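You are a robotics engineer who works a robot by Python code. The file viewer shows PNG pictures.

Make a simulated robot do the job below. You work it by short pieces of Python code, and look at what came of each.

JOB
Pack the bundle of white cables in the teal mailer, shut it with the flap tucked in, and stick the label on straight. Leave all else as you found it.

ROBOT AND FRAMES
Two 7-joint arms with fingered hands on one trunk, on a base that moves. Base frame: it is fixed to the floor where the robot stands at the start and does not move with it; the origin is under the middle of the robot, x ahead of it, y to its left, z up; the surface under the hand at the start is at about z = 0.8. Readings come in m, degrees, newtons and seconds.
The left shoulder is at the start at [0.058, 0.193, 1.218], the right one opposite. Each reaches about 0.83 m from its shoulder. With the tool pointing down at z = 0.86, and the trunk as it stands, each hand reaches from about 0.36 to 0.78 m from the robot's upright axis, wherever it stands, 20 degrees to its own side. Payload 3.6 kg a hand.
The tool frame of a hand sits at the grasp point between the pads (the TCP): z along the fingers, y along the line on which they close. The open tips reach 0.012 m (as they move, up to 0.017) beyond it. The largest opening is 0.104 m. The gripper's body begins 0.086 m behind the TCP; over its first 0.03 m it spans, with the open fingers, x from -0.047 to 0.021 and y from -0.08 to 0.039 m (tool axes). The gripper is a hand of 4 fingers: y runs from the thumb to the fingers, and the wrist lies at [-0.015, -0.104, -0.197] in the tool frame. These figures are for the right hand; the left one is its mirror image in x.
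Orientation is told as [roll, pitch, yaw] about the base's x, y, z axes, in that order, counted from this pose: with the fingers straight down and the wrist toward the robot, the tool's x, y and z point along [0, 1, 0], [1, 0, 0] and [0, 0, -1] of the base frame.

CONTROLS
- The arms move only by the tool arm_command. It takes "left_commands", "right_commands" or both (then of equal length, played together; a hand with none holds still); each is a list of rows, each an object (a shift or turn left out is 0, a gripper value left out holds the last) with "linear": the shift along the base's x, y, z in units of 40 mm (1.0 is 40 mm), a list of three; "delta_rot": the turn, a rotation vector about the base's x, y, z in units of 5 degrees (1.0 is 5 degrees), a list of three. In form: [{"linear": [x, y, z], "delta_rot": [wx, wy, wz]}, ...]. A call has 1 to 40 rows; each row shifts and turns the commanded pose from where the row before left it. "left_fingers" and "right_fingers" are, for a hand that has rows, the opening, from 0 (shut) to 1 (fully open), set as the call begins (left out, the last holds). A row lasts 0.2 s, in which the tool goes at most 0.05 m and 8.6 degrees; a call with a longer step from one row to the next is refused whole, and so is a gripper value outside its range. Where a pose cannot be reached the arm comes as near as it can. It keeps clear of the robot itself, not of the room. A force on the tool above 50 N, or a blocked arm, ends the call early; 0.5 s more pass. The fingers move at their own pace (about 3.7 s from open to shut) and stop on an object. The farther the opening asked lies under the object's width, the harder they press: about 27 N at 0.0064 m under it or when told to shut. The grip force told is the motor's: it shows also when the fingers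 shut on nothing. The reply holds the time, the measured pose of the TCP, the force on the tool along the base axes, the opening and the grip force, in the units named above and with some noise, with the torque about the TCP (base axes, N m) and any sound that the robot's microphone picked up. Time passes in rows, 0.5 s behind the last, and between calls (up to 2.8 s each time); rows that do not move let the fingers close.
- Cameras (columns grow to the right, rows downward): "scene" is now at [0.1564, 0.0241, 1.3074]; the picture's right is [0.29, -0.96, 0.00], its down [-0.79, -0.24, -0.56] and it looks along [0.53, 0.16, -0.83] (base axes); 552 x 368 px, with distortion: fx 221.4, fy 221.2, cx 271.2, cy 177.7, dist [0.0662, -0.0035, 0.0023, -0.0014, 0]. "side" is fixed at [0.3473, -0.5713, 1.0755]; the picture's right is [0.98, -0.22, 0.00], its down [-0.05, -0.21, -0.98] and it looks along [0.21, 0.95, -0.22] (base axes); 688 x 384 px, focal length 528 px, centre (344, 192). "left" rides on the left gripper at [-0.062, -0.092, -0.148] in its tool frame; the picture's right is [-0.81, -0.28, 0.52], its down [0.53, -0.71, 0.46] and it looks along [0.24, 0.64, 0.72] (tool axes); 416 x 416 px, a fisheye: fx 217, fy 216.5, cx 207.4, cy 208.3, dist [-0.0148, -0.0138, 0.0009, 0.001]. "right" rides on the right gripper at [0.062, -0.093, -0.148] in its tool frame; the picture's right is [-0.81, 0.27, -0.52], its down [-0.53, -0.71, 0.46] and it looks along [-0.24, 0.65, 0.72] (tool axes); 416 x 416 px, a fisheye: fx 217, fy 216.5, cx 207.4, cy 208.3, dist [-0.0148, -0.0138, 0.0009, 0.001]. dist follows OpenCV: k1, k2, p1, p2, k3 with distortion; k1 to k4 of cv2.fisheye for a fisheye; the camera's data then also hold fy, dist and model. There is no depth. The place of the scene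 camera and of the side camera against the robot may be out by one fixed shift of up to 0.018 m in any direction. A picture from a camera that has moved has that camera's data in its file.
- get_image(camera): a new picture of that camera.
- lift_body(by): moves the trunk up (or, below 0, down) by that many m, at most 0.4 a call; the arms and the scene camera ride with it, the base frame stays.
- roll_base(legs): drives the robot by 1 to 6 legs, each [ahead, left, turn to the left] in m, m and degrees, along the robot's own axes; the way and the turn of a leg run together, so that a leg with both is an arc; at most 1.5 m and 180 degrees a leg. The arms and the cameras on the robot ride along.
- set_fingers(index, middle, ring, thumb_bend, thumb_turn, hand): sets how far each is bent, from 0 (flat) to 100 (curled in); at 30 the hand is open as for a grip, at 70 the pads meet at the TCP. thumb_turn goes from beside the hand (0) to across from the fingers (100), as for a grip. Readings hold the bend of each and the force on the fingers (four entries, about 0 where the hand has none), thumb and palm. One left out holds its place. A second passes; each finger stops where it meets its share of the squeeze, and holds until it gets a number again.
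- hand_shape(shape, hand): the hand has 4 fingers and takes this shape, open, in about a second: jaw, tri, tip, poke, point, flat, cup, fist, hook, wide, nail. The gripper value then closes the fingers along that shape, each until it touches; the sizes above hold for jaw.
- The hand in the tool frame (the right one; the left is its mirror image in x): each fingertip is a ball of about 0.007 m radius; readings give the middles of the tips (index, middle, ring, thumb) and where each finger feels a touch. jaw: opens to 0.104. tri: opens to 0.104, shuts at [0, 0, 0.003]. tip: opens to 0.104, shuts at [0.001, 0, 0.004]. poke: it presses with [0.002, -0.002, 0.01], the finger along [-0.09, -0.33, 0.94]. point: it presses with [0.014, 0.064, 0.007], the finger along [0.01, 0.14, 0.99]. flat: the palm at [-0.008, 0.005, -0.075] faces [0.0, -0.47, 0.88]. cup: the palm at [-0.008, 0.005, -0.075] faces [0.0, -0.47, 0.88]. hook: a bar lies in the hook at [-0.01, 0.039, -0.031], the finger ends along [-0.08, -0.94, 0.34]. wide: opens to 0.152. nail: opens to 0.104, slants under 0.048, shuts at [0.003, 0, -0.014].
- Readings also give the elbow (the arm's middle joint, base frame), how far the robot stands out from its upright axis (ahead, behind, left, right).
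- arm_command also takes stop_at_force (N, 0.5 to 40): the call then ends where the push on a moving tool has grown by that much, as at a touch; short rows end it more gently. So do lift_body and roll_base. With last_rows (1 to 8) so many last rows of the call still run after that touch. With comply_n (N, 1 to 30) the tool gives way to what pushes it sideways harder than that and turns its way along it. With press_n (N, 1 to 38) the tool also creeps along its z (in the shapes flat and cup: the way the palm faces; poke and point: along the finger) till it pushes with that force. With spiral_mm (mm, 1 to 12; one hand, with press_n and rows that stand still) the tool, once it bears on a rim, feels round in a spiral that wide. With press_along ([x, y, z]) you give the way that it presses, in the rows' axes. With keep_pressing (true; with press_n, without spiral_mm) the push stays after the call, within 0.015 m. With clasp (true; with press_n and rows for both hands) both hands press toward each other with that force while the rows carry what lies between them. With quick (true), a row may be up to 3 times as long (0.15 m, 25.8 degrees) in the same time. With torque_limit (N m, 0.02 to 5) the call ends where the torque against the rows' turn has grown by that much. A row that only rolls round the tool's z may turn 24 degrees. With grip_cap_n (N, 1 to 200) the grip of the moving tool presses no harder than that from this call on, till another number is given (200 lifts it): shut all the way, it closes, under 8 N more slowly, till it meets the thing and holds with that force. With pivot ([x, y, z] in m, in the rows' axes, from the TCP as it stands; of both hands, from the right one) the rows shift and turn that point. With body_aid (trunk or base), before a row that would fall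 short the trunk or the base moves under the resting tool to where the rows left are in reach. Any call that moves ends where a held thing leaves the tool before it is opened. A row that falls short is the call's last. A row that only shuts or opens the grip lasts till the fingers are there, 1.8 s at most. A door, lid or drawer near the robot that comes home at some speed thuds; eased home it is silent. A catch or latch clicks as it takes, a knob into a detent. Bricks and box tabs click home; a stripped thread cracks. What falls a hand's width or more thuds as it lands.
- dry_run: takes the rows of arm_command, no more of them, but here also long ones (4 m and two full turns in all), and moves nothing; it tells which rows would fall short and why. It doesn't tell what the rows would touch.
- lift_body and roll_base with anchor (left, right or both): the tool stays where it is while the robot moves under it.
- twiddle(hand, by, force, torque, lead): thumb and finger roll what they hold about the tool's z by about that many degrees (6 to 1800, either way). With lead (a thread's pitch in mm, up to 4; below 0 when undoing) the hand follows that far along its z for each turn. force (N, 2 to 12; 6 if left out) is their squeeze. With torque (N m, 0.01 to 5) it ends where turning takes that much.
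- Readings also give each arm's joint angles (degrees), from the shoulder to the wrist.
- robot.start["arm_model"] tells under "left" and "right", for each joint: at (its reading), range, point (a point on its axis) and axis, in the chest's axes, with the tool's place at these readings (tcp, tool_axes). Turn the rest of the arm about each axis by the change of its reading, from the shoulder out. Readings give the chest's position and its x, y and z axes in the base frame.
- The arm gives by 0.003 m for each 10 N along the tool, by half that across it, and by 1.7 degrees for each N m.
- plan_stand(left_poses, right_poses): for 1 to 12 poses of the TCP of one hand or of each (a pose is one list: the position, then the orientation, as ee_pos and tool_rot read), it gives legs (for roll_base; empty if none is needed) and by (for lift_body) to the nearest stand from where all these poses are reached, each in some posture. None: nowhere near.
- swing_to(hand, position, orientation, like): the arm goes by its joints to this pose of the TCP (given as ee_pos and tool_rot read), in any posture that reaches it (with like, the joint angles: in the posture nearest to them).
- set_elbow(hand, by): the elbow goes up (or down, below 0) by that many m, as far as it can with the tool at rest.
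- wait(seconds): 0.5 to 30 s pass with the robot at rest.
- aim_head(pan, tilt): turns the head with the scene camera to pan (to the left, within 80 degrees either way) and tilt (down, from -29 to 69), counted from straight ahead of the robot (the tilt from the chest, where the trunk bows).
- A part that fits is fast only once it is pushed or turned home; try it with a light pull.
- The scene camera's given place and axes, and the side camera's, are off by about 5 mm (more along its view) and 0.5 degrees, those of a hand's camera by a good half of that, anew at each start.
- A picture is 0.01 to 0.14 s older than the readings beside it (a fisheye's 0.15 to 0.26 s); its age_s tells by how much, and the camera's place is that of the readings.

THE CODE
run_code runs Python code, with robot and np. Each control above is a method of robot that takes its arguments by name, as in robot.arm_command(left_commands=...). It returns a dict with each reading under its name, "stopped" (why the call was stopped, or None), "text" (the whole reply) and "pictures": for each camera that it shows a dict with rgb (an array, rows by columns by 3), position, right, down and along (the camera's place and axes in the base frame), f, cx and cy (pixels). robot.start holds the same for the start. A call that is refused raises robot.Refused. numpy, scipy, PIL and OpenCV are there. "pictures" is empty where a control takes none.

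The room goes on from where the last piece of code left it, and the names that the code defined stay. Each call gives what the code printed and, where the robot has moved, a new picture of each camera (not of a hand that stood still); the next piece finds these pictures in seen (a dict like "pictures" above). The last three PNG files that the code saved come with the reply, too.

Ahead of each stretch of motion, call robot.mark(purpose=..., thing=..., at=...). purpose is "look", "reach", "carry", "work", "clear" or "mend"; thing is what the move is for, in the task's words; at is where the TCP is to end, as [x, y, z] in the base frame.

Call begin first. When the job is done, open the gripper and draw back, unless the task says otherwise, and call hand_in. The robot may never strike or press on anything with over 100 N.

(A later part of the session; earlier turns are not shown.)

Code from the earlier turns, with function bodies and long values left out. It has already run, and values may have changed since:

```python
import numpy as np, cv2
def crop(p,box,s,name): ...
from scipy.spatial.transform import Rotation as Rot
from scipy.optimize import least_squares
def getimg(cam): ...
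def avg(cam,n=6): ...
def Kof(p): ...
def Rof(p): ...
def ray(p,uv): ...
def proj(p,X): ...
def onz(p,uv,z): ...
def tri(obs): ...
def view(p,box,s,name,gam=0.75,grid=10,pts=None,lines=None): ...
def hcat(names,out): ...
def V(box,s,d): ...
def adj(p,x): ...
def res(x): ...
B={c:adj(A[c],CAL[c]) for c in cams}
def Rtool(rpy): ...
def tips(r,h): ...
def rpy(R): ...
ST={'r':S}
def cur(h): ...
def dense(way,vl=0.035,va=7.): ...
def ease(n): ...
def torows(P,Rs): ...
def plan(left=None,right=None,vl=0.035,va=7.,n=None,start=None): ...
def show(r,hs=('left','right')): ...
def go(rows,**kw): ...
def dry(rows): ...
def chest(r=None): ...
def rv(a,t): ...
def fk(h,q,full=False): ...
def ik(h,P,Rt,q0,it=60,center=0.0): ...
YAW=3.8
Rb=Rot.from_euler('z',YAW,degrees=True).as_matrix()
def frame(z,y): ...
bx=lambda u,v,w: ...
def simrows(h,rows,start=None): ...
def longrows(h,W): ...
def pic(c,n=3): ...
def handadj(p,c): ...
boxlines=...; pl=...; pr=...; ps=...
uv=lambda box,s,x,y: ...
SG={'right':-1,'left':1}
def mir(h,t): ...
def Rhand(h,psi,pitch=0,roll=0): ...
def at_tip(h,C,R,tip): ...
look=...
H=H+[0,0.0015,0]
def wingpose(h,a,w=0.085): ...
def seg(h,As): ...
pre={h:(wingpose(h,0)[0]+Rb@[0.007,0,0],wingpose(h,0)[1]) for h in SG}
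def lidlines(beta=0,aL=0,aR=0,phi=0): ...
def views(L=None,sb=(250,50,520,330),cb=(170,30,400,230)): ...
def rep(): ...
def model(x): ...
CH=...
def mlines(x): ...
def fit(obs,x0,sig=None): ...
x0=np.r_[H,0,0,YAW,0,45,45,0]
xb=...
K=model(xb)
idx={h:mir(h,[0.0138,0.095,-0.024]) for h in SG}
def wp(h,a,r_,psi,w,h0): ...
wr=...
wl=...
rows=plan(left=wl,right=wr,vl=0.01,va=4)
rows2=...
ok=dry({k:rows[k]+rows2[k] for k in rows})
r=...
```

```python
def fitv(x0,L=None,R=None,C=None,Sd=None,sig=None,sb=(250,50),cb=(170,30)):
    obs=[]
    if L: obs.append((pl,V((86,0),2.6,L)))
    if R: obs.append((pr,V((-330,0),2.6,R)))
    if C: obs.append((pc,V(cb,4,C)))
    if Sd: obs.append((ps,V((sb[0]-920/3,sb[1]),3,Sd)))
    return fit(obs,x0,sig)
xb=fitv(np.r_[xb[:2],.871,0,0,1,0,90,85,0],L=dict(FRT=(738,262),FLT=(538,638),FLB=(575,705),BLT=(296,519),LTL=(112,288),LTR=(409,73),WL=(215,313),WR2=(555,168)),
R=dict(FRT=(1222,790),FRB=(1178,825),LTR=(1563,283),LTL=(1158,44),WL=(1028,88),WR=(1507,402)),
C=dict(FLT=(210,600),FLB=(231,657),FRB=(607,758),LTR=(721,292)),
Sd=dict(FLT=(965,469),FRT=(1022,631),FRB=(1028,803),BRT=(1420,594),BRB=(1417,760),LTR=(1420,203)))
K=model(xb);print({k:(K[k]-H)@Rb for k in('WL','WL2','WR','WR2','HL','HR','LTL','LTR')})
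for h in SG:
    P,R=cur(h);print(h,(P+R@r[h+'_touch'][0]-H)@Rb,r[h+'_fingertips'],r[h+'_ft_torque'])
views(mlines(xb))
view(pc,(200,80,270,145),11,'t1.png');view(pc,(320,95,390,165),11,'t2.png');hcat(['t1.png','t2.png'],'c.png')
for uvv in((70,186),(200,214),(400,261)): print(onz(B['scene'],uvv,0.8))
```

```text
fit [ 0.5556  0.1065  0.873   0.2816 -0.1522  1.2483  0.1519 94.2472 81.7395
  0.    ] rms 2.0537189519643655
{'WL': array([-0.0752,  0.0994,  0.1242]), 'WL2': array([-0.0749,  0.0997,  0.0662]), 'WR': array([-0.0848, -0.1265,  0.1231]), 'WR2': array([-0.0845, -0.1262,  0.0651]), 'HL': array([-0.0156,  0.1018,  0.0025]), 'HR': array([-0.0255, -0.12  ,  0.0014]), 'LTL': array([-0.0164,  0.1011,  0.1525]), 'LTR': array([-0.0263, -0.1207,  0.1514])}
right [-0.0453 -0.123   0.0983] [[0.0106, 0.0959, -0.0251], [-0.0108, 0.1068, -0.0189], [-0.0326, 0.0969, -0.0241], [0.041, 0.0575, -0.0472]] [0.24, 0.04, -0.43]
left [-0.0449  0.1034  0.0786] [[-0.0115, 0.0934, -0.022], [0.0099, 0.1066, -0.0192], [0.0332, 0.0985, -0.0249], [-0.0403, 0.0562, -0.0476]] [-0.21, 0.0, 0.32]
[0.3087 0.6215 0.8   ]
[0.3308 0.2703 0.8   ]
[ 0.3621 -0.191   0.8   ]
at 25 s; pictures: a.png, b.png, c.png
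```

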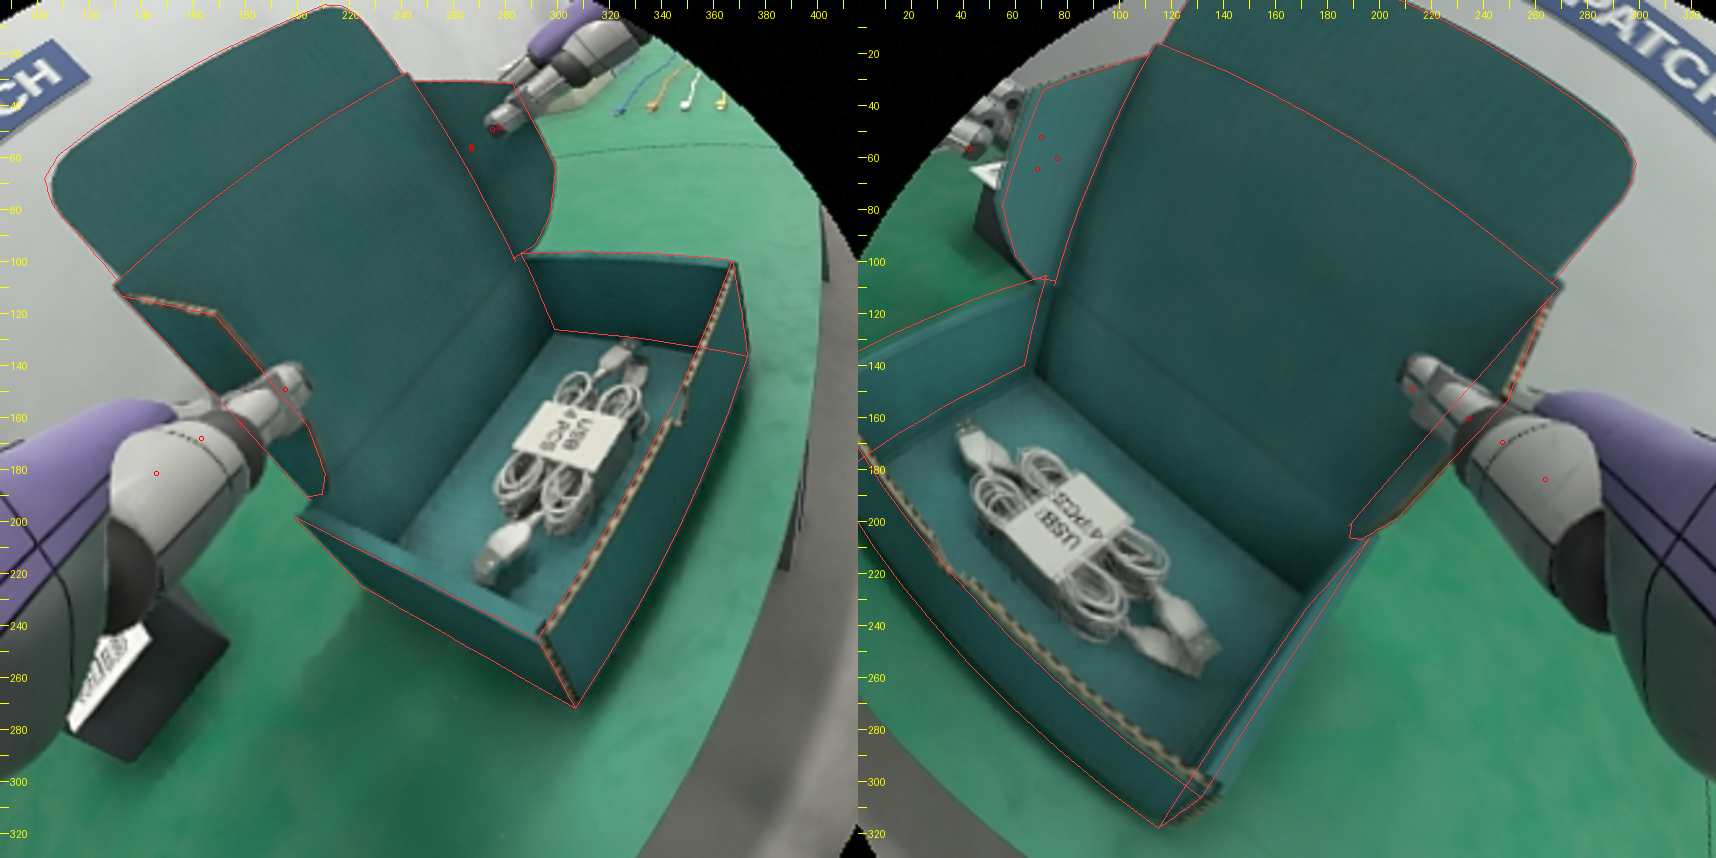

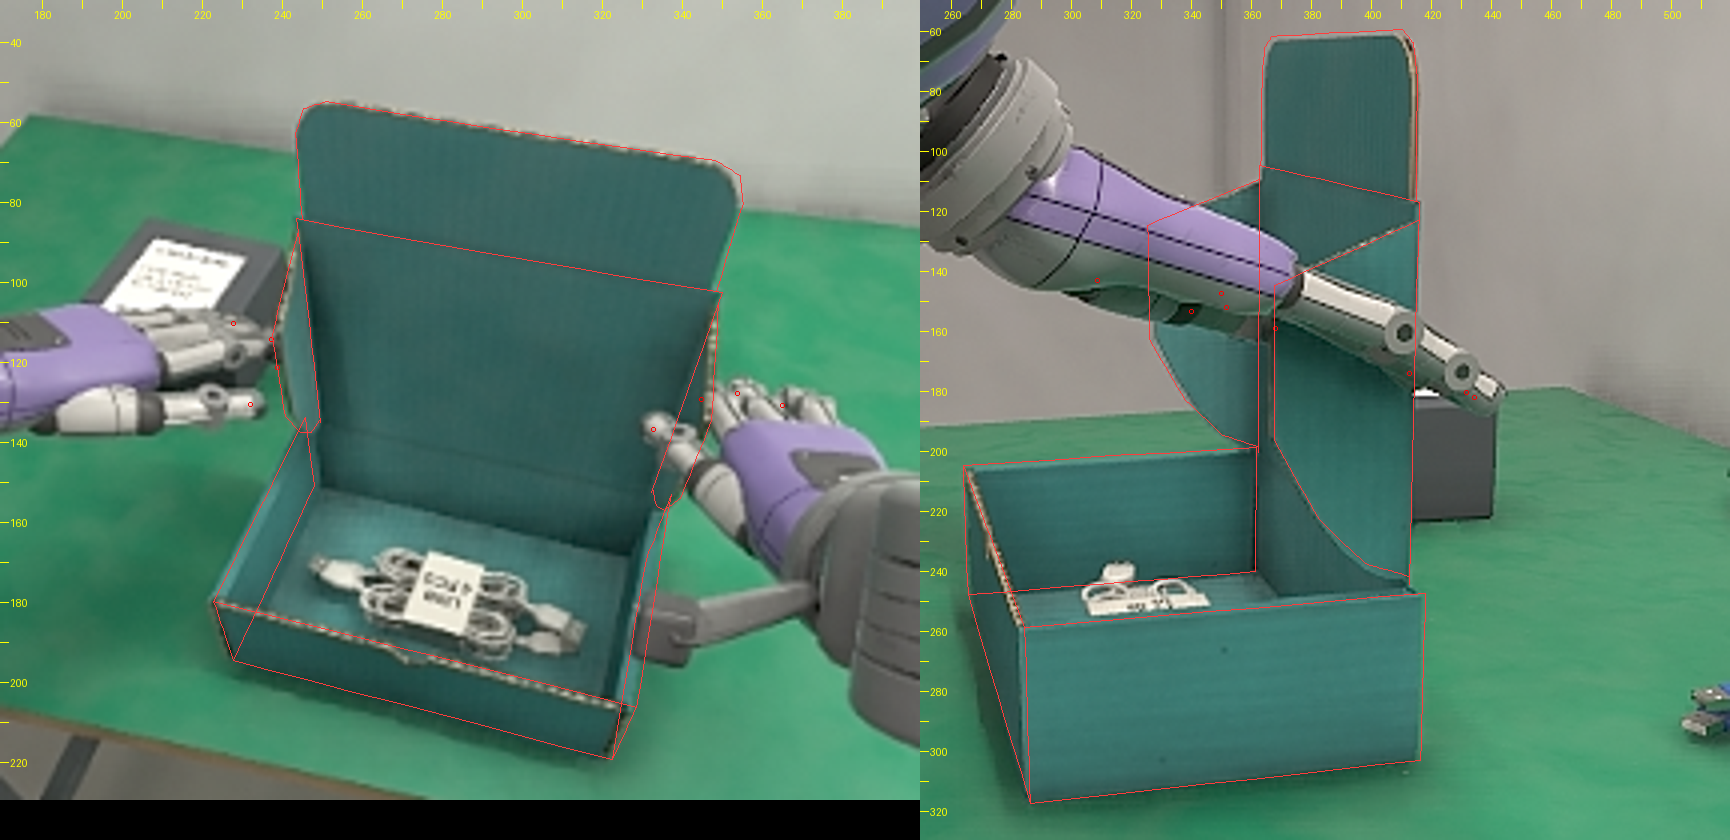

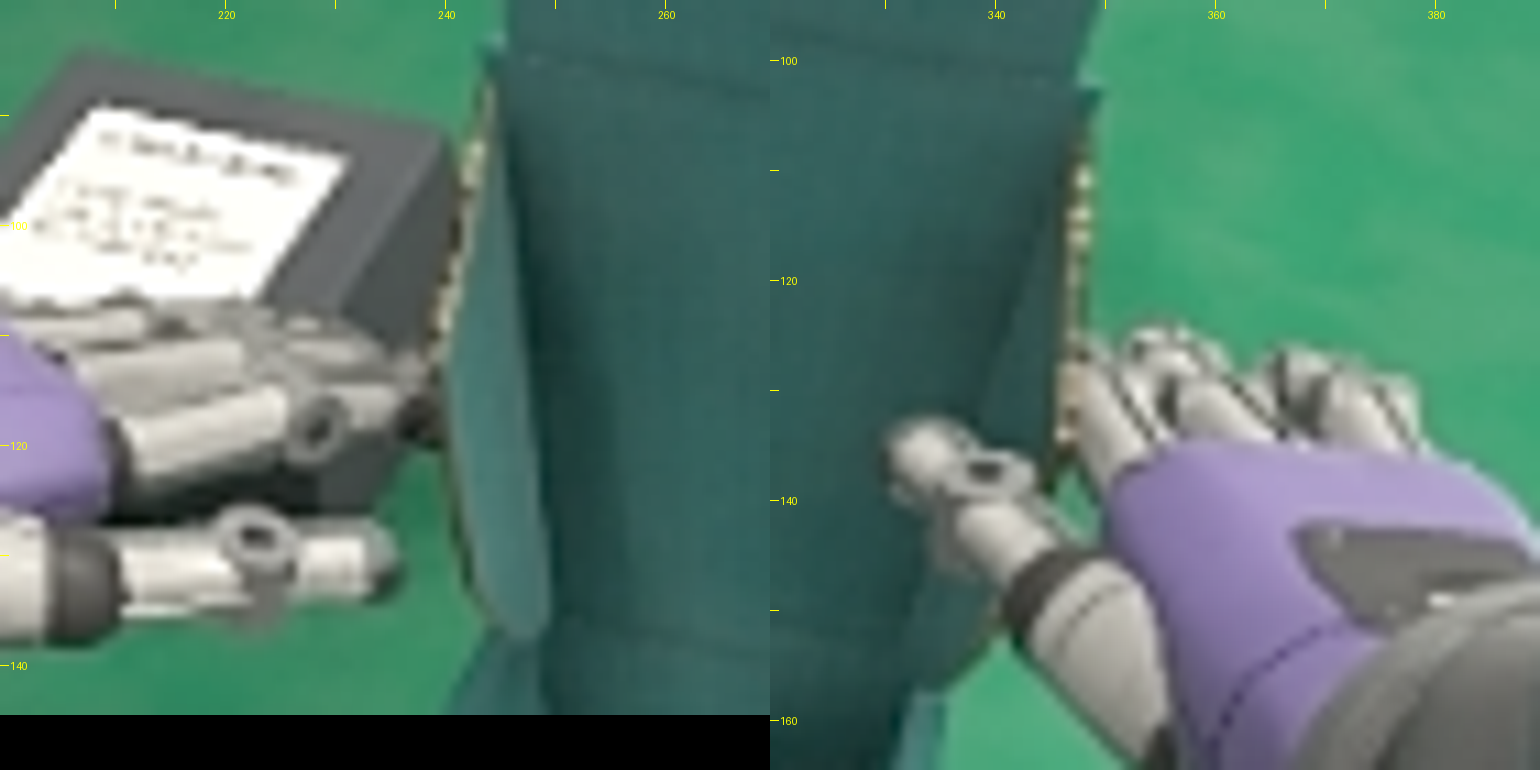

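```python
def rel(h,d,R=None): P,Rc=cur(h); return (P+Rb@np.array(d,float),Rc if R is None else R)
r=go(plan(left=[rel('left',(0,.008,0)),rel('left',(-.004,.016,0))],right=[rel('right',(0,-.008,0)),rel('right',(-.004,-.018,-.002))],vl=.01))
rep();look();views(mlines(xb))
```

```text
t 26.2 stopped None
left ee_pos=[0.4414, 0.2888, 0.9101] tool_rot=[-0.1, -10.0, -27.6] contact_force=[-0.1, 1.0, 0.2] width=0.0 gripper_force=0.1 finger forces=[0.8, 0.0, 0.0, 0.0, 0.1, 0.1] joint angles=[15.6, 42.9, 12.5, 121.4, 59.2, -67.0, -13.8]
right ee_pos=[0.4598, -0.0567, 0.916] tool_rot=[0.0, -9.8, 11.3] contact_force=[0.0, -1.1, -0.7] width=0.0 gripper_force=0.1 finger forces=[0.8, 0.0, 0.0, 0.1, 0.0, 0.1] joint angles=[101.4, 41.6, -104.1, 128.4, -159.1, 74.2, -89.4]
left_touch [[-0.0192, 0.099, -0.0281], None, None, None]
right_touch [[0.0195, 0.0461, -0.0666], None, None, None]
left joints allow a turn about the tool's z of [190.0, -140.0]
right joints allow a turn about the tool's z of [300.0, -60.0]
right tips in box [[-0.0376, -0.1412, 0.0867], [-0.0244, -0.163, 0.0818], [-0.0321, -0.186, 0.0852], [-0.0841, -0.1187, 0.1013]]
left tips in box [[-0.0515, 0.1219, 0.0841], [-0.0305, 0.1358, 0.0765], [-0.026, 0.1604, 0.0807], [-0.1032, 0.1215, 0.0958]]
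at 26 s; pictures: scene, right, left, side, a.png, b.png
```

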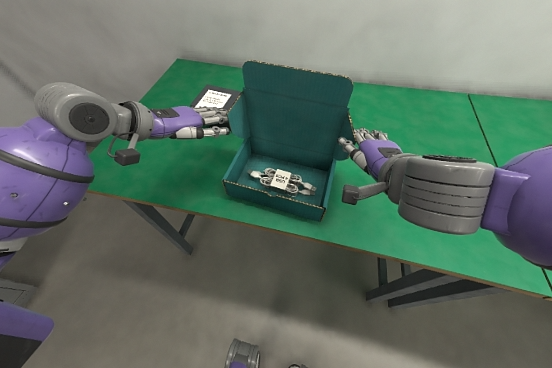

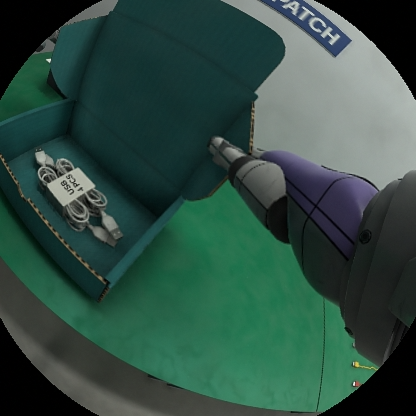

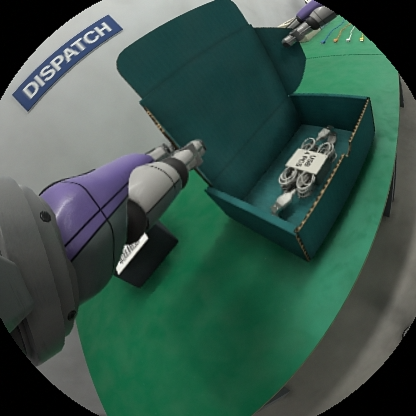

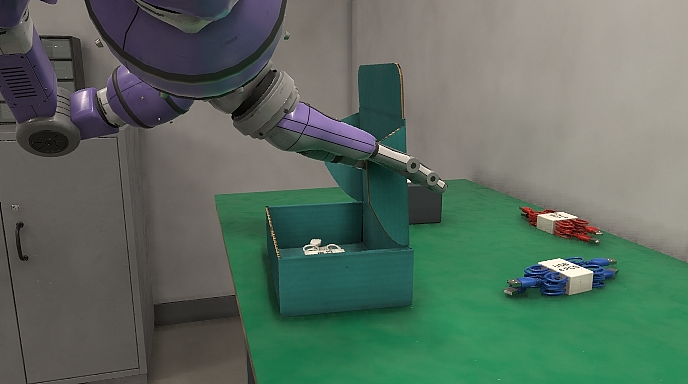

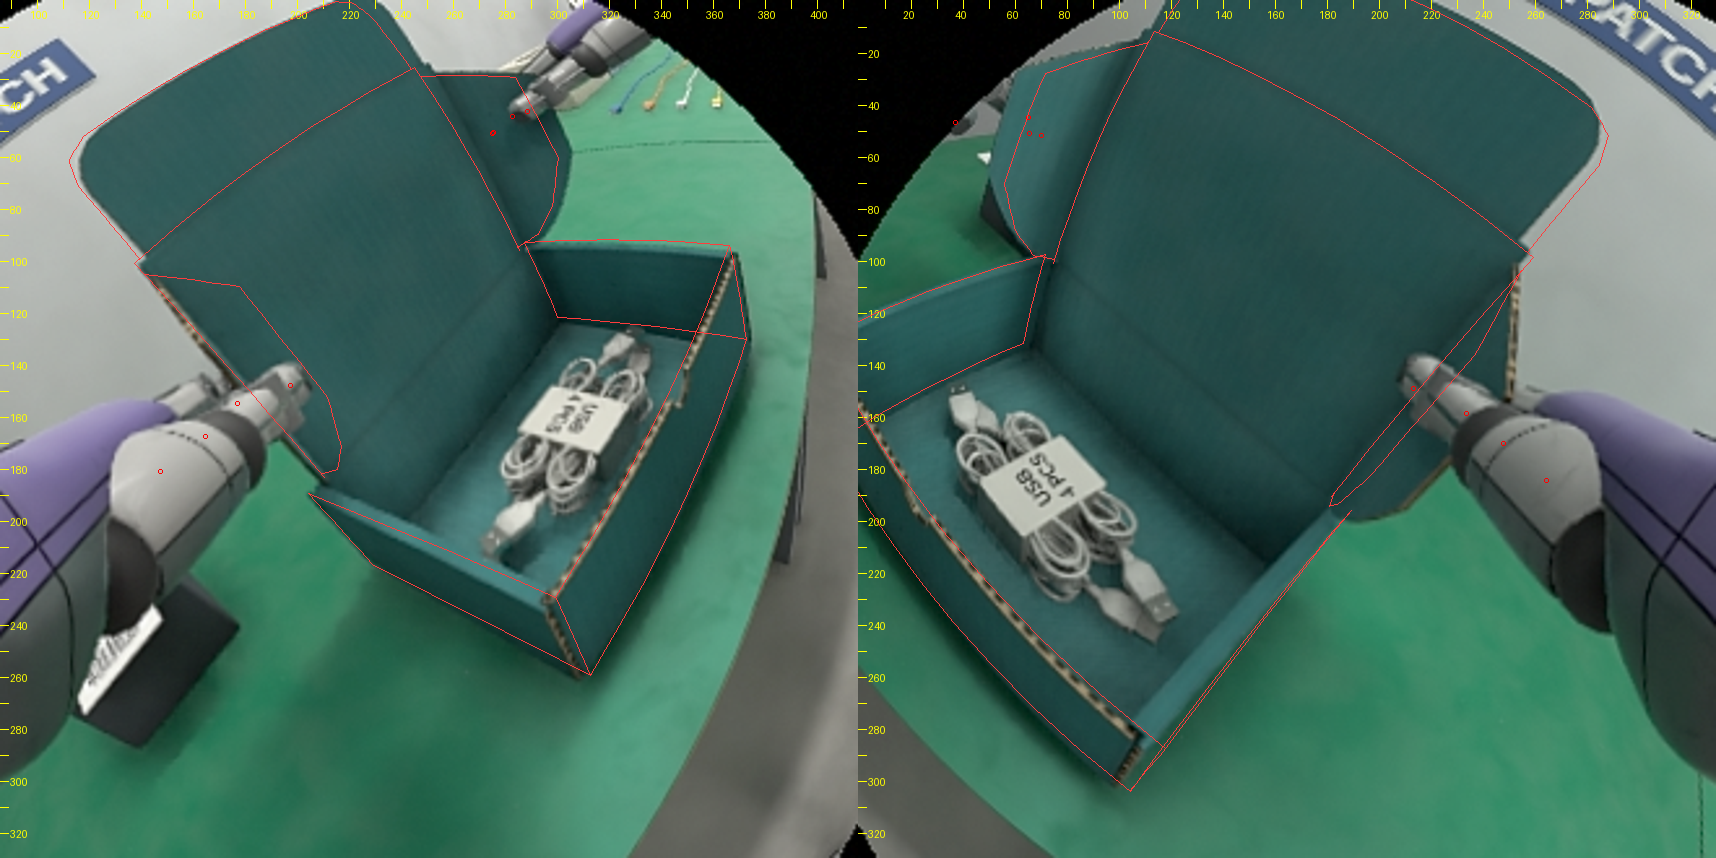

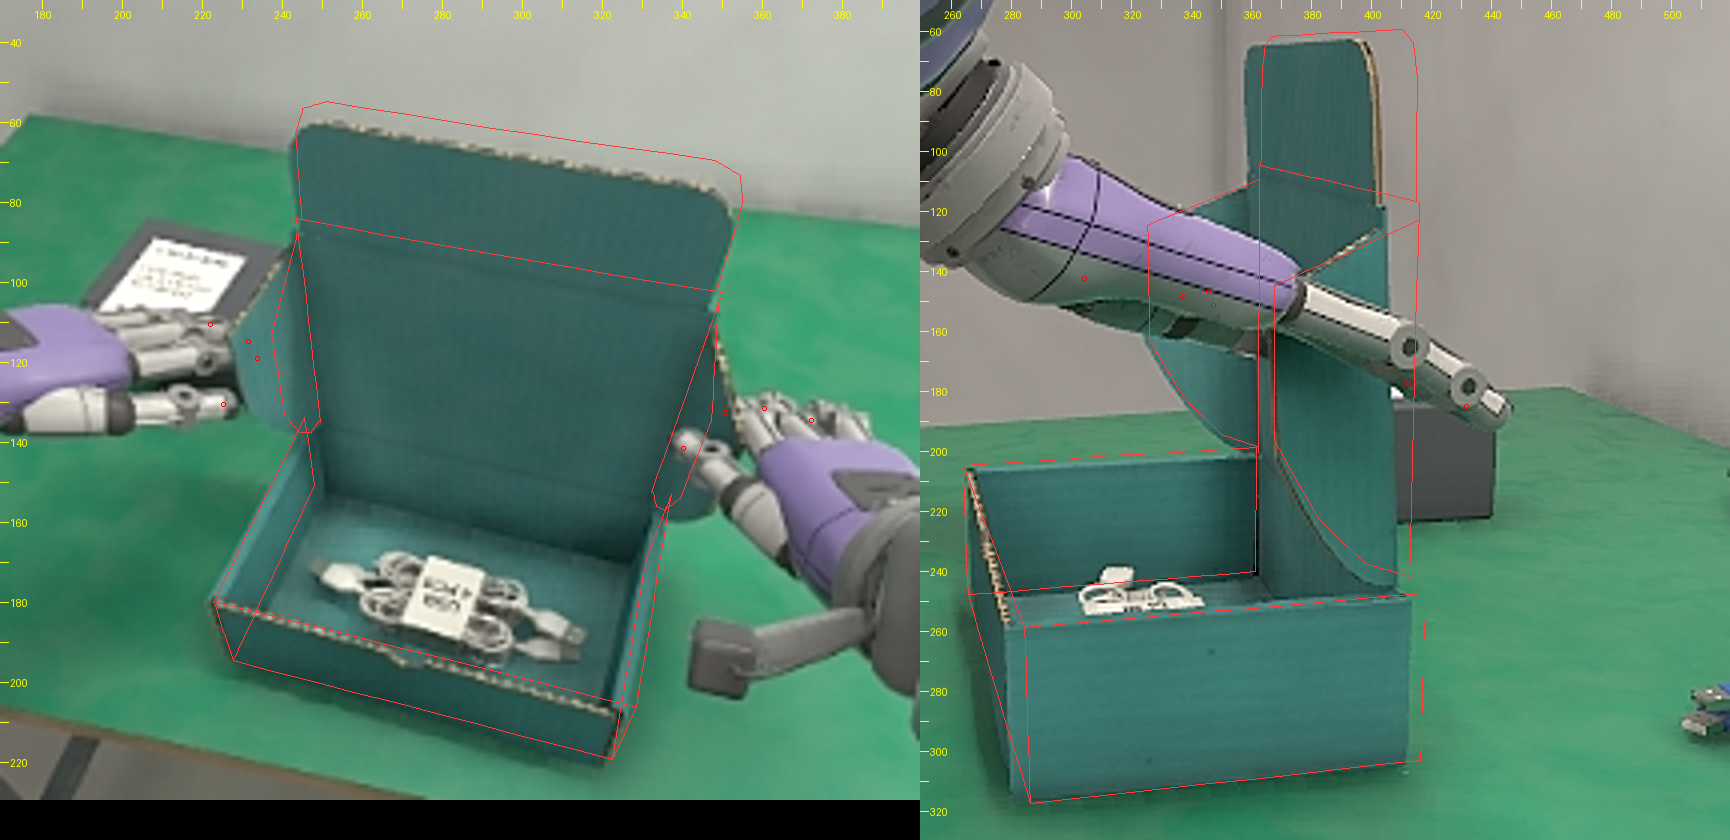

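```python
xb=fitv(np.r_[xb[:2],.871,0,0,0,2,65,58,0],L=dict(FRT=(738,252),FLT=(544,602),FLB=(582,679),BLT=(309,497),LTL=(137,264),LTR=(429,62),WR2=(573,152)),
R=dict(FRT=(1143,742),FRB=(1119,787),LTR=(1529,249),LTL=(1148,29),WL=(1016,70),WR=(1513,402)),
C=dict(FLT=(209,599),FLB=(231,657),FRB=(599,767),FRT=(624,717),LTR=(717,313)),
Sd=dict(FLT=(965,469),FRT=(1008,628),FRB=(1014,799),BRT=(1411,597),BRB=(1407,762),LTR=(1386,206)),sig=[.02,.02,.001,.3,.3,10,40,40,40,40])
H0,Rb0=H.copy(),Rb.copy()
def setbox(x):
    global H,Rb,YAW
    H=np.array([x[0],x[1],0.871]);YAW=x[5];Rb=Rot.from_euler('z',YAW,degrees=True).as_matrix()
setbox(xb);rep()
FL_=0.0615
fdir=np.array([0,.765,.643]);pdir=np.array([0,-.643,.765])
padL=np.array([0.010,0,0])+fdir*(0.0938*.765-0.0213*.643-0.008)+pdir*(-0.078)
def flappose(beta,phi,gam,v=0.02,up=0):
    b=np.radians(beta);a=np.radians(beta+phi)
    E=np.array([-.15*np.sin(b)-FL_*np.sin(a),v,.15*np.cos(b)+FL_*np.cos(a)+up])
    return at_tip('left',E,Rhand('left',5,-40+gam),padL)
fl=[flappose(0,0,8,up=0.012),flappose(0,0,8),flappose(3,12,6),flappose(4,25,3),flappose(5,40,0),flappose(5,55,-3),flappose(5,70,-6),flappose(5,85,-8),flappose(5,103,-10)]
PL,RL=cur('left')
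wl=[rel('left',(0,.014,.01)),(PL+Rb@[0.005,.012,.13],Rhand('left',24,-20)),(fl[0][0]+Rb@[0,.07,.012],Rhand('left',10,-29)),fl[0]]
def wp2(h,a,r_,psi,e,beta=0,gap=0,pitch=-10,off=(0,0)):
    ar=np.radians(a);b=np.radians(beta)
    nn=r_*np.sin(ar)-(0.008+gap)*np.cos(ar); vv=0.1105+r_*np.cos(ar)+(0.008+gap)*np.sin(ar)
    return at_tip(h,(off[0]-e*np.sin(b)-nn*np.cos(b),off[1]+SG[h]*vv,e*np.cos(b)-nn*np.sin(b)),Rhand(h,psi,pitch),idx[h])
idx={h:mir(h,[0.0115,0.095,-0.024]) for h in SG}
wr=[rel('right',(0,-.016,0),Rhand('right',12,-10)),wp2('right',42,.052,36,.10,gap=0.008)]
print(cur('right')[0],wr[1][0])
rows=plan(left=wl,right=wr,vl=0.03)
rows2=plan(left=fl[1:],right=[wr[-1]],vl=.012,start={'left':fl[0],'right':wr[-1]})
ok=dry({k:rows[k]+rows2[k] for k in rows})
for (P,R),(P2,R2) in zip(simrows('left',rows),simrows('right',rows)): print((P+R@idx['left']-H)@Rb,(P+R@[-.04,.056,-.0476]-H)@Rb,'|',(P2+R2@idx['right']-H)@Rb,(P2+R2@[.04,.056,-.0476]-H)@Rb)
q=r['left_joint angles']
for P,R in wl+fl: q,e,el=ik('left',P,R,q);print(q.round(0),el,P+R@[.015,-.104,-.197])
```

```text
fit [ 0.5539  0.1066  0.8723  0.001  -0.1838 -0.5388  2.8001 69.5278 60.8638
  0.    ] rms 1.0956678902879748
right tips in box [[-0.0054, -0.133, 0.0867], [0.0095, -0.1538, 0.0818], [0.0035, -0.1773, 0.0852], [-0.0534, -0.1141, 0.1013]]
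left tips in box [[-0.0391, 0.1282, 0.0841], [-0.0192, 0.1437, 0.0765], [-0.0166, 0.1686, 0.0807], [-0.0906, 0.1239, 0.0958]]
[ 0.4598 -0.0567  0.916 ] [ 0.4634 -0.1142  0.9309]
27 rows: left hand would fall short: row 18, 19 (row 18: joint 4 at its end (1 is at the shoulder); short by 0.011 m and 2.0 degrees; another posture of the arm reaches the last pose; with body_aid the robot looks for a place from which the rows are in reach)
left fingertips at the last pose, as now bent (base frame): [[0.486, 0.104, 1.008], [0.499, 0.126, 1.009], [0.492, 0.15, 1.006], [0.441, 0.08, 0.989]]
right fingertips at the last pose, as now bent (base frame): [[0.533, -0.052, 0.971], [0.554, -0.064, 0.966], [0.558, -0.087, 0.969], [0.48, -0.052, 0.985]]
[-0.0399  0.1418  0.0856] [-0.0907  0.1358  0.1021] | [-0.0074 -0.1392  0.0849] [-0.0548 -0.12    0.1015]
[-0.0401  0.1452  0.1068] [-0.0913  0.139   0.1222] | [-0.0075 -0.1477  0.0851] [-0.055  -0.1287  0.1016]
[-0.0404  0.1467  0.1462] [-0.092   0.1401  0.1598] | [-0.0084 -0.1524  0.0852] [-0.0564 -0.1347  0.1017]
[-0.0405  0.148   0.1872] [-0.0924  0.1409  0.199 ] | [-0.0097 -0.1553  0.0856] [-0.0584 -0.1396  0.1021]
[-0.0402  0.1491  0.217 ] [-0.0925  0.1415  0.2269] | [-0.011  -0.1579  0.0863] [-0.0604 -0.1443  0.1028]
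[-0.0377  0.1493  0.2253] [-0.09    0.1403  0.2334] | [-0.0125 -0.1602  0.0874] [-0.0624 -0.1487  0.1038]
[-0.0253  0.1354  0.2278] [-0.0773  0.1233  0.2342] | [-0.014  -0.162   0.0887] [-0.0643 -0.1526  0.1052]
[-0.0089  0.1095  0.2299] [-0.0603  0.0944  0.2345] | [-0.0156 -0.1632  0.0903] [-0.0663 -0.156   0.1068]
[0.0041 0.0801 0.2315] [-0.0464  0.0621  0.2344] | [-0.0173 -0.1637  0.0922] [-0.0682 -0.1587  0.1087]
[0.0072 0.0546 0.2322] [-0.0424  0.034   0.2336] | [-0.019  -0.1635  0.0944] [-0.0701 -0.1607  0.1108]
[0.0067 0.0293 0.2295] [-0.0422  0.0069  0.23  ] | [-0.0207 -0.1624  0.0968] [-0.0719 -0.1618  0.1133]
[0.006  0.0085 0.226 ] [-0.0422 -0.0153  0.2257] | [-0.0222 -0.1609  0.0989] [-0.0733 -0.1619  0.1154]
[ 0.0055 -0.0021  0.224 ] [-0.0424 -0.0265  0.2234] | [-0.0229 -0.1598  0.1   ] [-0.074  -0.1618  0.1165]
[ 16.  45.  15. 120.  62. -68. -15.] [0.0569 0.4164 0.9992] [0.3276 0.3797 1.096 ]
[ 20.  49.  25. 129.  69. -72.  -4.] [0.0733 0.4347 1.0201] [0.3025 0.383  1.1896]
[ 34.  36.  -5. 139.  24. -73.  24.] [0.133  0.3726 0.973 ] [0.3131 0.2413 1.1582]
[ 36.  23. -22. 140.  -1. -79.  29.] [0.1501 0.3059 0.9409] [0.3027 0.156  1.1363]
[ 36.  23. -22. 140.  -1. -79.  29.] [0.1501 0.3059 0.9409] [0.3027 0.156  1.1363]
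[ 34.  24. -22. 139.  -2. -76.  29.] [0.14   0.3073 0.9383] [0.3027 0.156  1.1243]
[ 29.  25. -22. 143.  -6. -73.  31.] [0.1119 0.3122 0.9337] [0.2777 0.1564 1.1131]
[ 22.  25. -22. 144. -12. -67.  33.] [0.0805 0.3157 0.931 ] [0.2598 0.1566 1.094 ]
[ 15.  26. -23. 144. -18. -58.  35.] [0.0452 0.317  0.9311] [0.2428 0.1569 1.0701]
[ 10.  25. -22. 143. -25. -49.  38.] [0.016  0.3133 0.9323] [0.2331 0.157  1.0439]
[  5.  23. -21. 139. -32. -40.  42.] [-0.0086  0.3031  0.9329] [0.2277 0.1569 1.0157]
[  2.  20. -19. 135. -37. -32.  46.] [-0.0246  0.2895  0.9321] [0.2265 0.1569 0.9908]
[  0.  16. -17. 129. -43. -24.  49.] [-0.0347  0.2685  0.9289] [0.2307 0.1567 0.963 ]
at 26 s; pictures: scene, side
```

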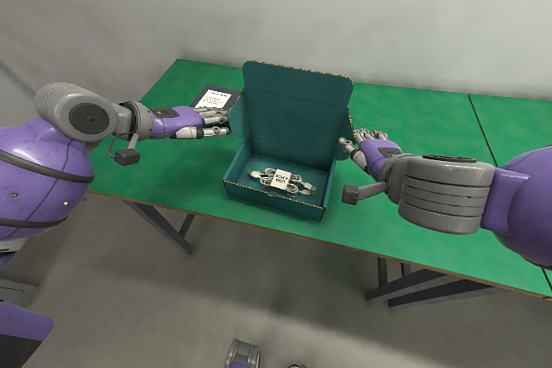

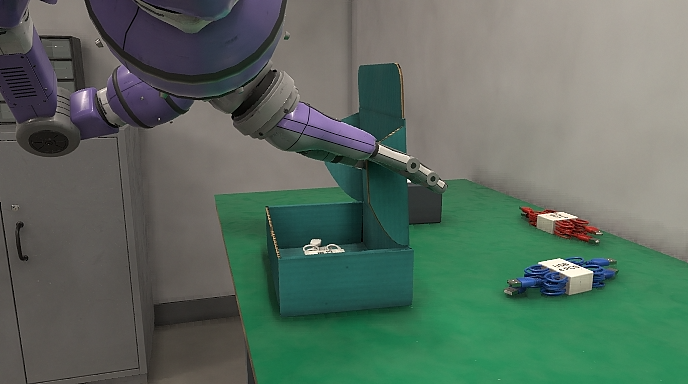

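```python
FP=[(0,0,5),(2,12,2),(3,25,-2),(3,40,-5),(4,55,-7),(4,70,-8),(4,85,-9),(4,103,-10)]
fl=[flappose(0,0,5,v=.01,up=0.010)]+[flappose(*a,v=.01) for a in FP]
wl=[rel('left',(0,.018,.012)),(PL+Rb@[0.012,.016,.135],Rhand('left',24,-20)),(fl[0][0]+Rb@[0,.07,.012],Rhand('left',10,-30)),fl[0]]
wr=[rel('right',(-0.002,-.014,0),Rhand('right',12,-10)),wp2('right',51,.052,36,.10,gap=0.006)]
rows=plan(left=wl,right=wr,vl=0.03)
rows2=plan(left=fl[1:],right=[wr[-1]],vl=.012,start={'left':fl[0],'right':wr[-1]})
ok=dry({k:rows[k]+rows2[k] for k in rows})
if 'every row' in ok['text']:
    robot.mark(purpose='reach',thing='flap of the teal mailer',at=list(map(float,fl[0][0])))
    r=go(rows);rep();look();xb[6:]=[0,60,51,0];views(mlines(xb),sb=(250,20,520,330))
```

```text
27 rows: every row is in reach
left fingertips at the last pose, as now bent (base frame): [[0.488, 0.094, 1.009], [0.501, 0.116, 1.01], [0.495, 0.14, 1.007], [0.443, 0.07, 0.99]]
right fingertips at the last pose, as now bent (base frame): [[0.524, -0.046, 0.971], [0.545, -0.058, 0.966], [0.55, -0.082, 0.969], [0.472, -0.047, 0.985]]
t 29.7 stopped None
left ee_pos=[0.495, 0.1122, 1.0172] tool_rot=[0.3, -34.8, -5.1] contact_force=[0.0, -0.1, 0.4] width=0.096 gripper_force=0.0 finger forces=[0.1, 0.0, 0.0, 0.0, 0.0, 0.1] joint angles=[31.9, 16.5, -20.6, 139.3, -7.2, -73.4, 23.7]
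right ee_pos=[0.4567, -0.1087, 0.9306] tool_rot=[-0.2, -10.0, 35.4] contact_force=[0.4, 0.9, -0.4] width=0.0 gripper_force=0.0 finger forces=[0.0, 0.0, 0.1, 0.1, 0.1, 0.1] joint angles=[112.1, 59.5, -112.4, 128.2, -148.2, 39.4, -118.5]
left joints allow a turn about the tool's z of [310.0, -50.0]
right joints allow a turn about the tool's z of [330.0, -30.0]
right tips in box [[-0.0285, -0.1522, 0.1016], [-0.0064, -0.1651, 0.0968], [-0.0023, -0.189, 0.1003], [-0.0801, -0.1544, 0.1159]]
left tips in box [[0.0054, -0.0125, 0.2218], [0.0181, 0.0087, 0.2228], [0.01, 0.0327, 0.223], [-0.0432, -0.0369, 0.2172]]
at 30 s; pictures: scene, right, left, side, a.png, b.png
```

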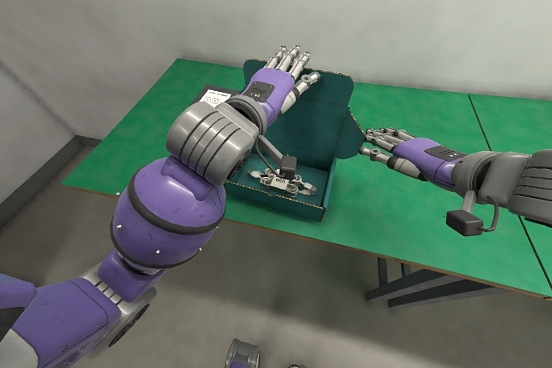

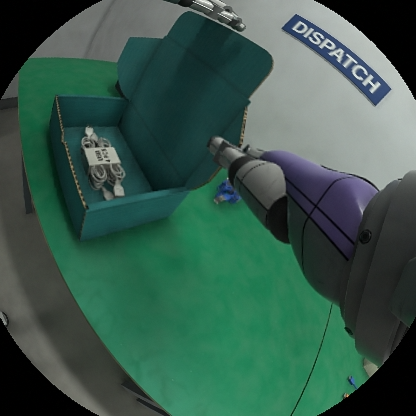

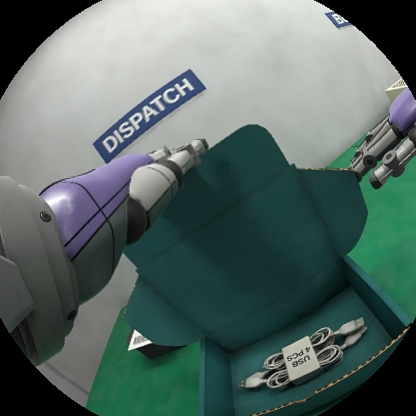

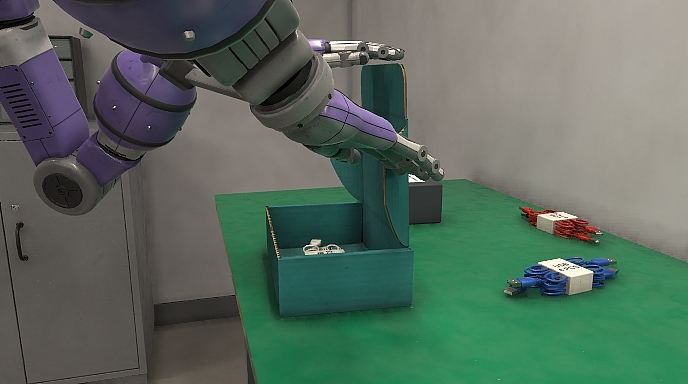

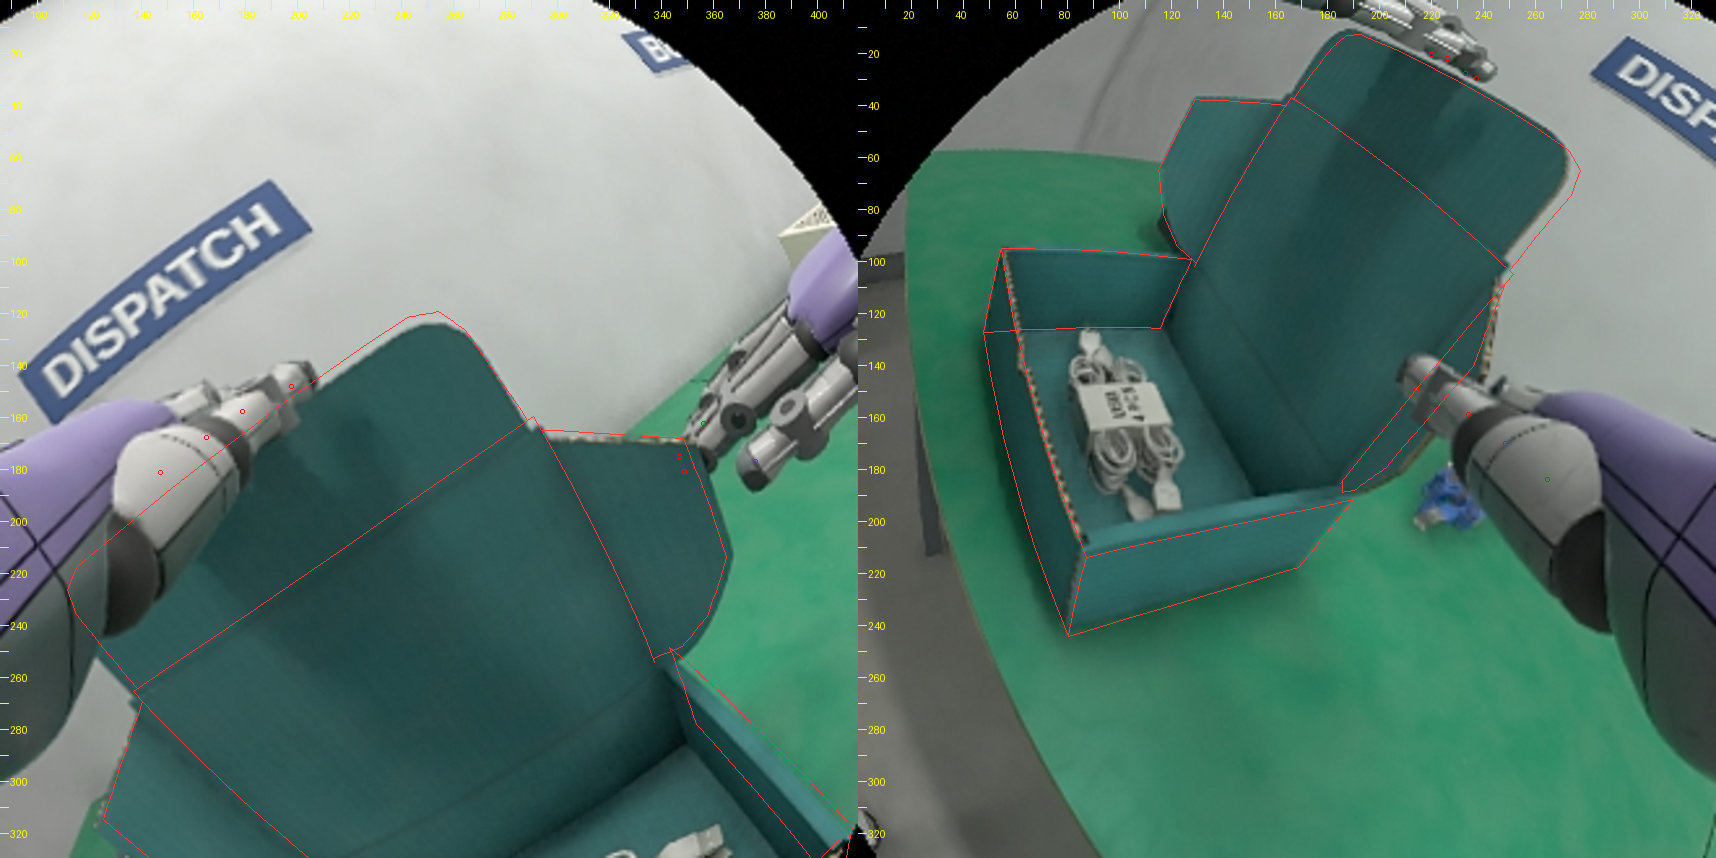

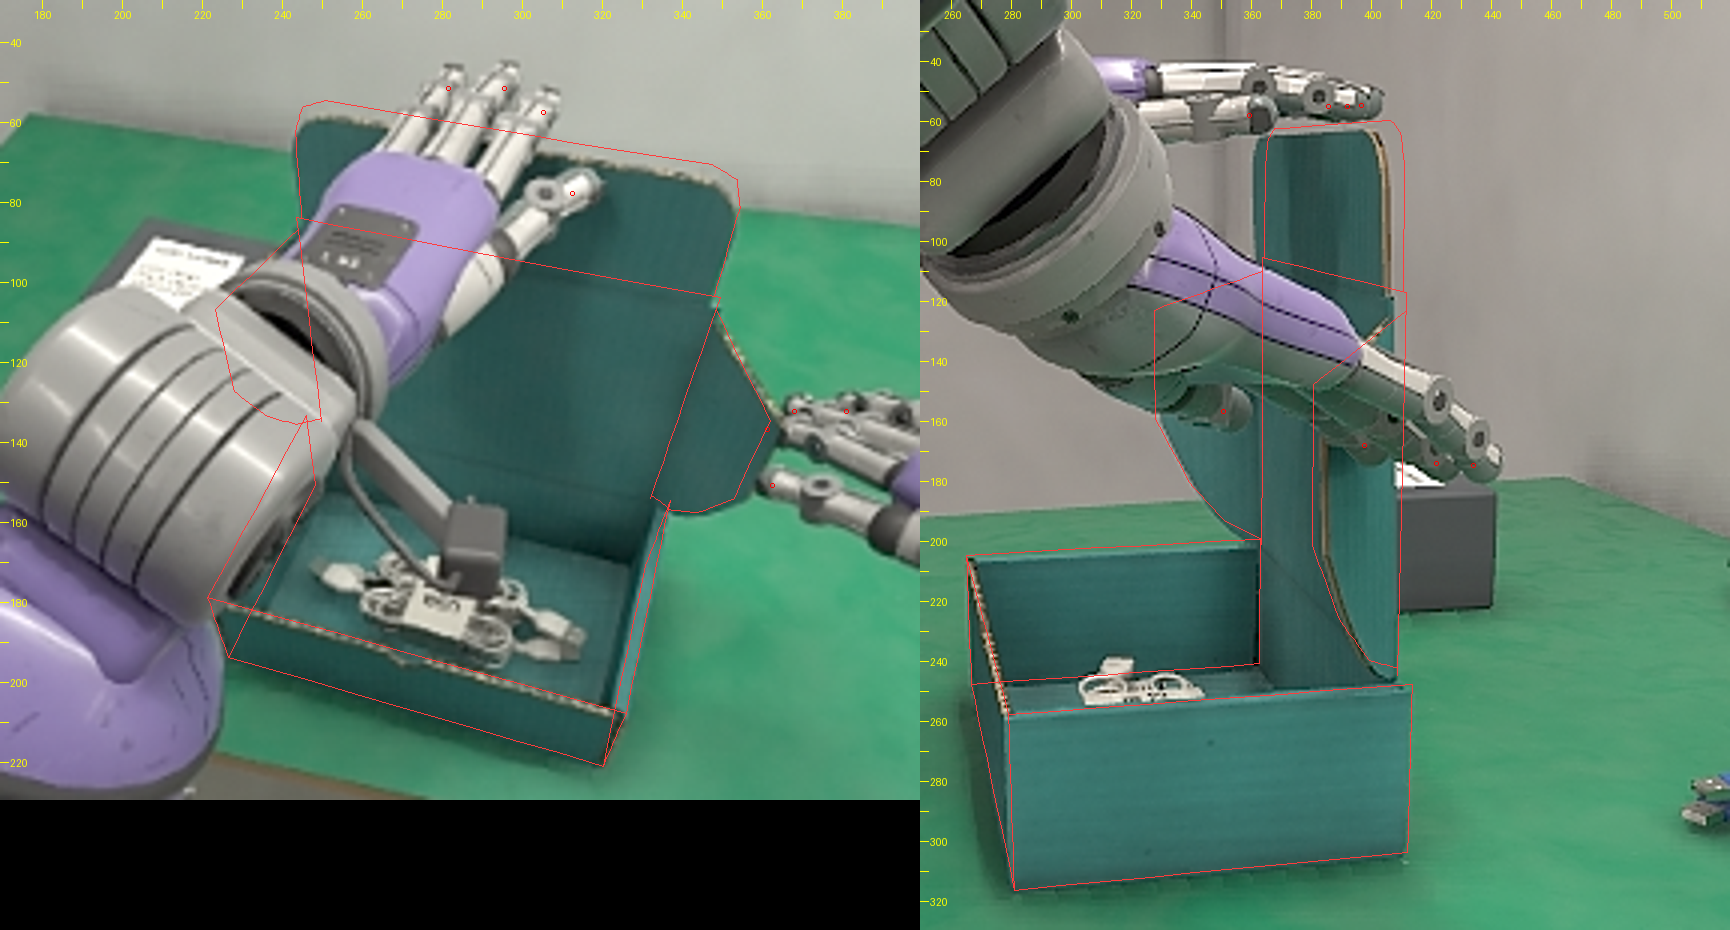

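```python
FL_=0.060
FP=[(3,0,5,0.001),(3,12,2,-.002),(3,25,-2,-.003),(3,38,-5,-.004),(3,50,-7,-.004)]
fl=[flappose(b,p,g,v=.01,up=u) for b,p,g,u in FP]
rows=plan(left=fl,vl=.011,va=3);ok=dry(rows)
if 'every row' in ok['text']:
    robot.mark(purpose='work',thing='flap of the teal mailer',at=list(map(float,flappose(4,103,-10,v=.01)[0])))
    r=go(rows);rep();look();xb[2]=.871;xb[6:]=[3,60,48,50];views(mlines(xb),sb=(250,20,520,330))
```

```text
8 rows: every row is in reach
left fingertips at the last pose, as now bent (base frame): [[0.504, 0.095, 1.058], [0.517, 0.116, 1.062], [0.51, 0.139, 1.059], [0.457, 0.07, 1.044]]
t 31.8 stopped None
left ee_pos=[0.4548, 0.1103, 0.9842] tool_rot=[0.5, -49.7, -6.7] contact_force=[-4.3, 1.6, 18.8] width=0.0 gripper_force=0.0 finger forces=[6.8, 9.1, 3.3, 0.0, 0.1, 0.0] joint angles=[8.2, 16.4, -19.1, 139.3, -26.1, -38.6, 31.8]
left_touch [[-0.0112, 0.0919, -0.0279], [0.0109, 0.0912, -0.0295], [0.0331, 0.0889, -0.0313], None]
left joints allow a turn about the tool's z of [310.0, -10.0]
right tips in box [[-0.0309, -0.1518, 0.1007], [-0.0088, -0.1647, 0.0959], [-0.0047, -0.1886, 0.0994], [-0.0825, -0.1541, 0.115]]
left tips in box [[-0.0578, -0.0131, 0.2065], [-0.0456, 0.0082, 0.2126], [-0.0527, 0.0311, 0.2068], [-0.1025, -0.0362, 0.1875]]
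at 32 s; pictures: scene, left, side, a.png, b.png
```

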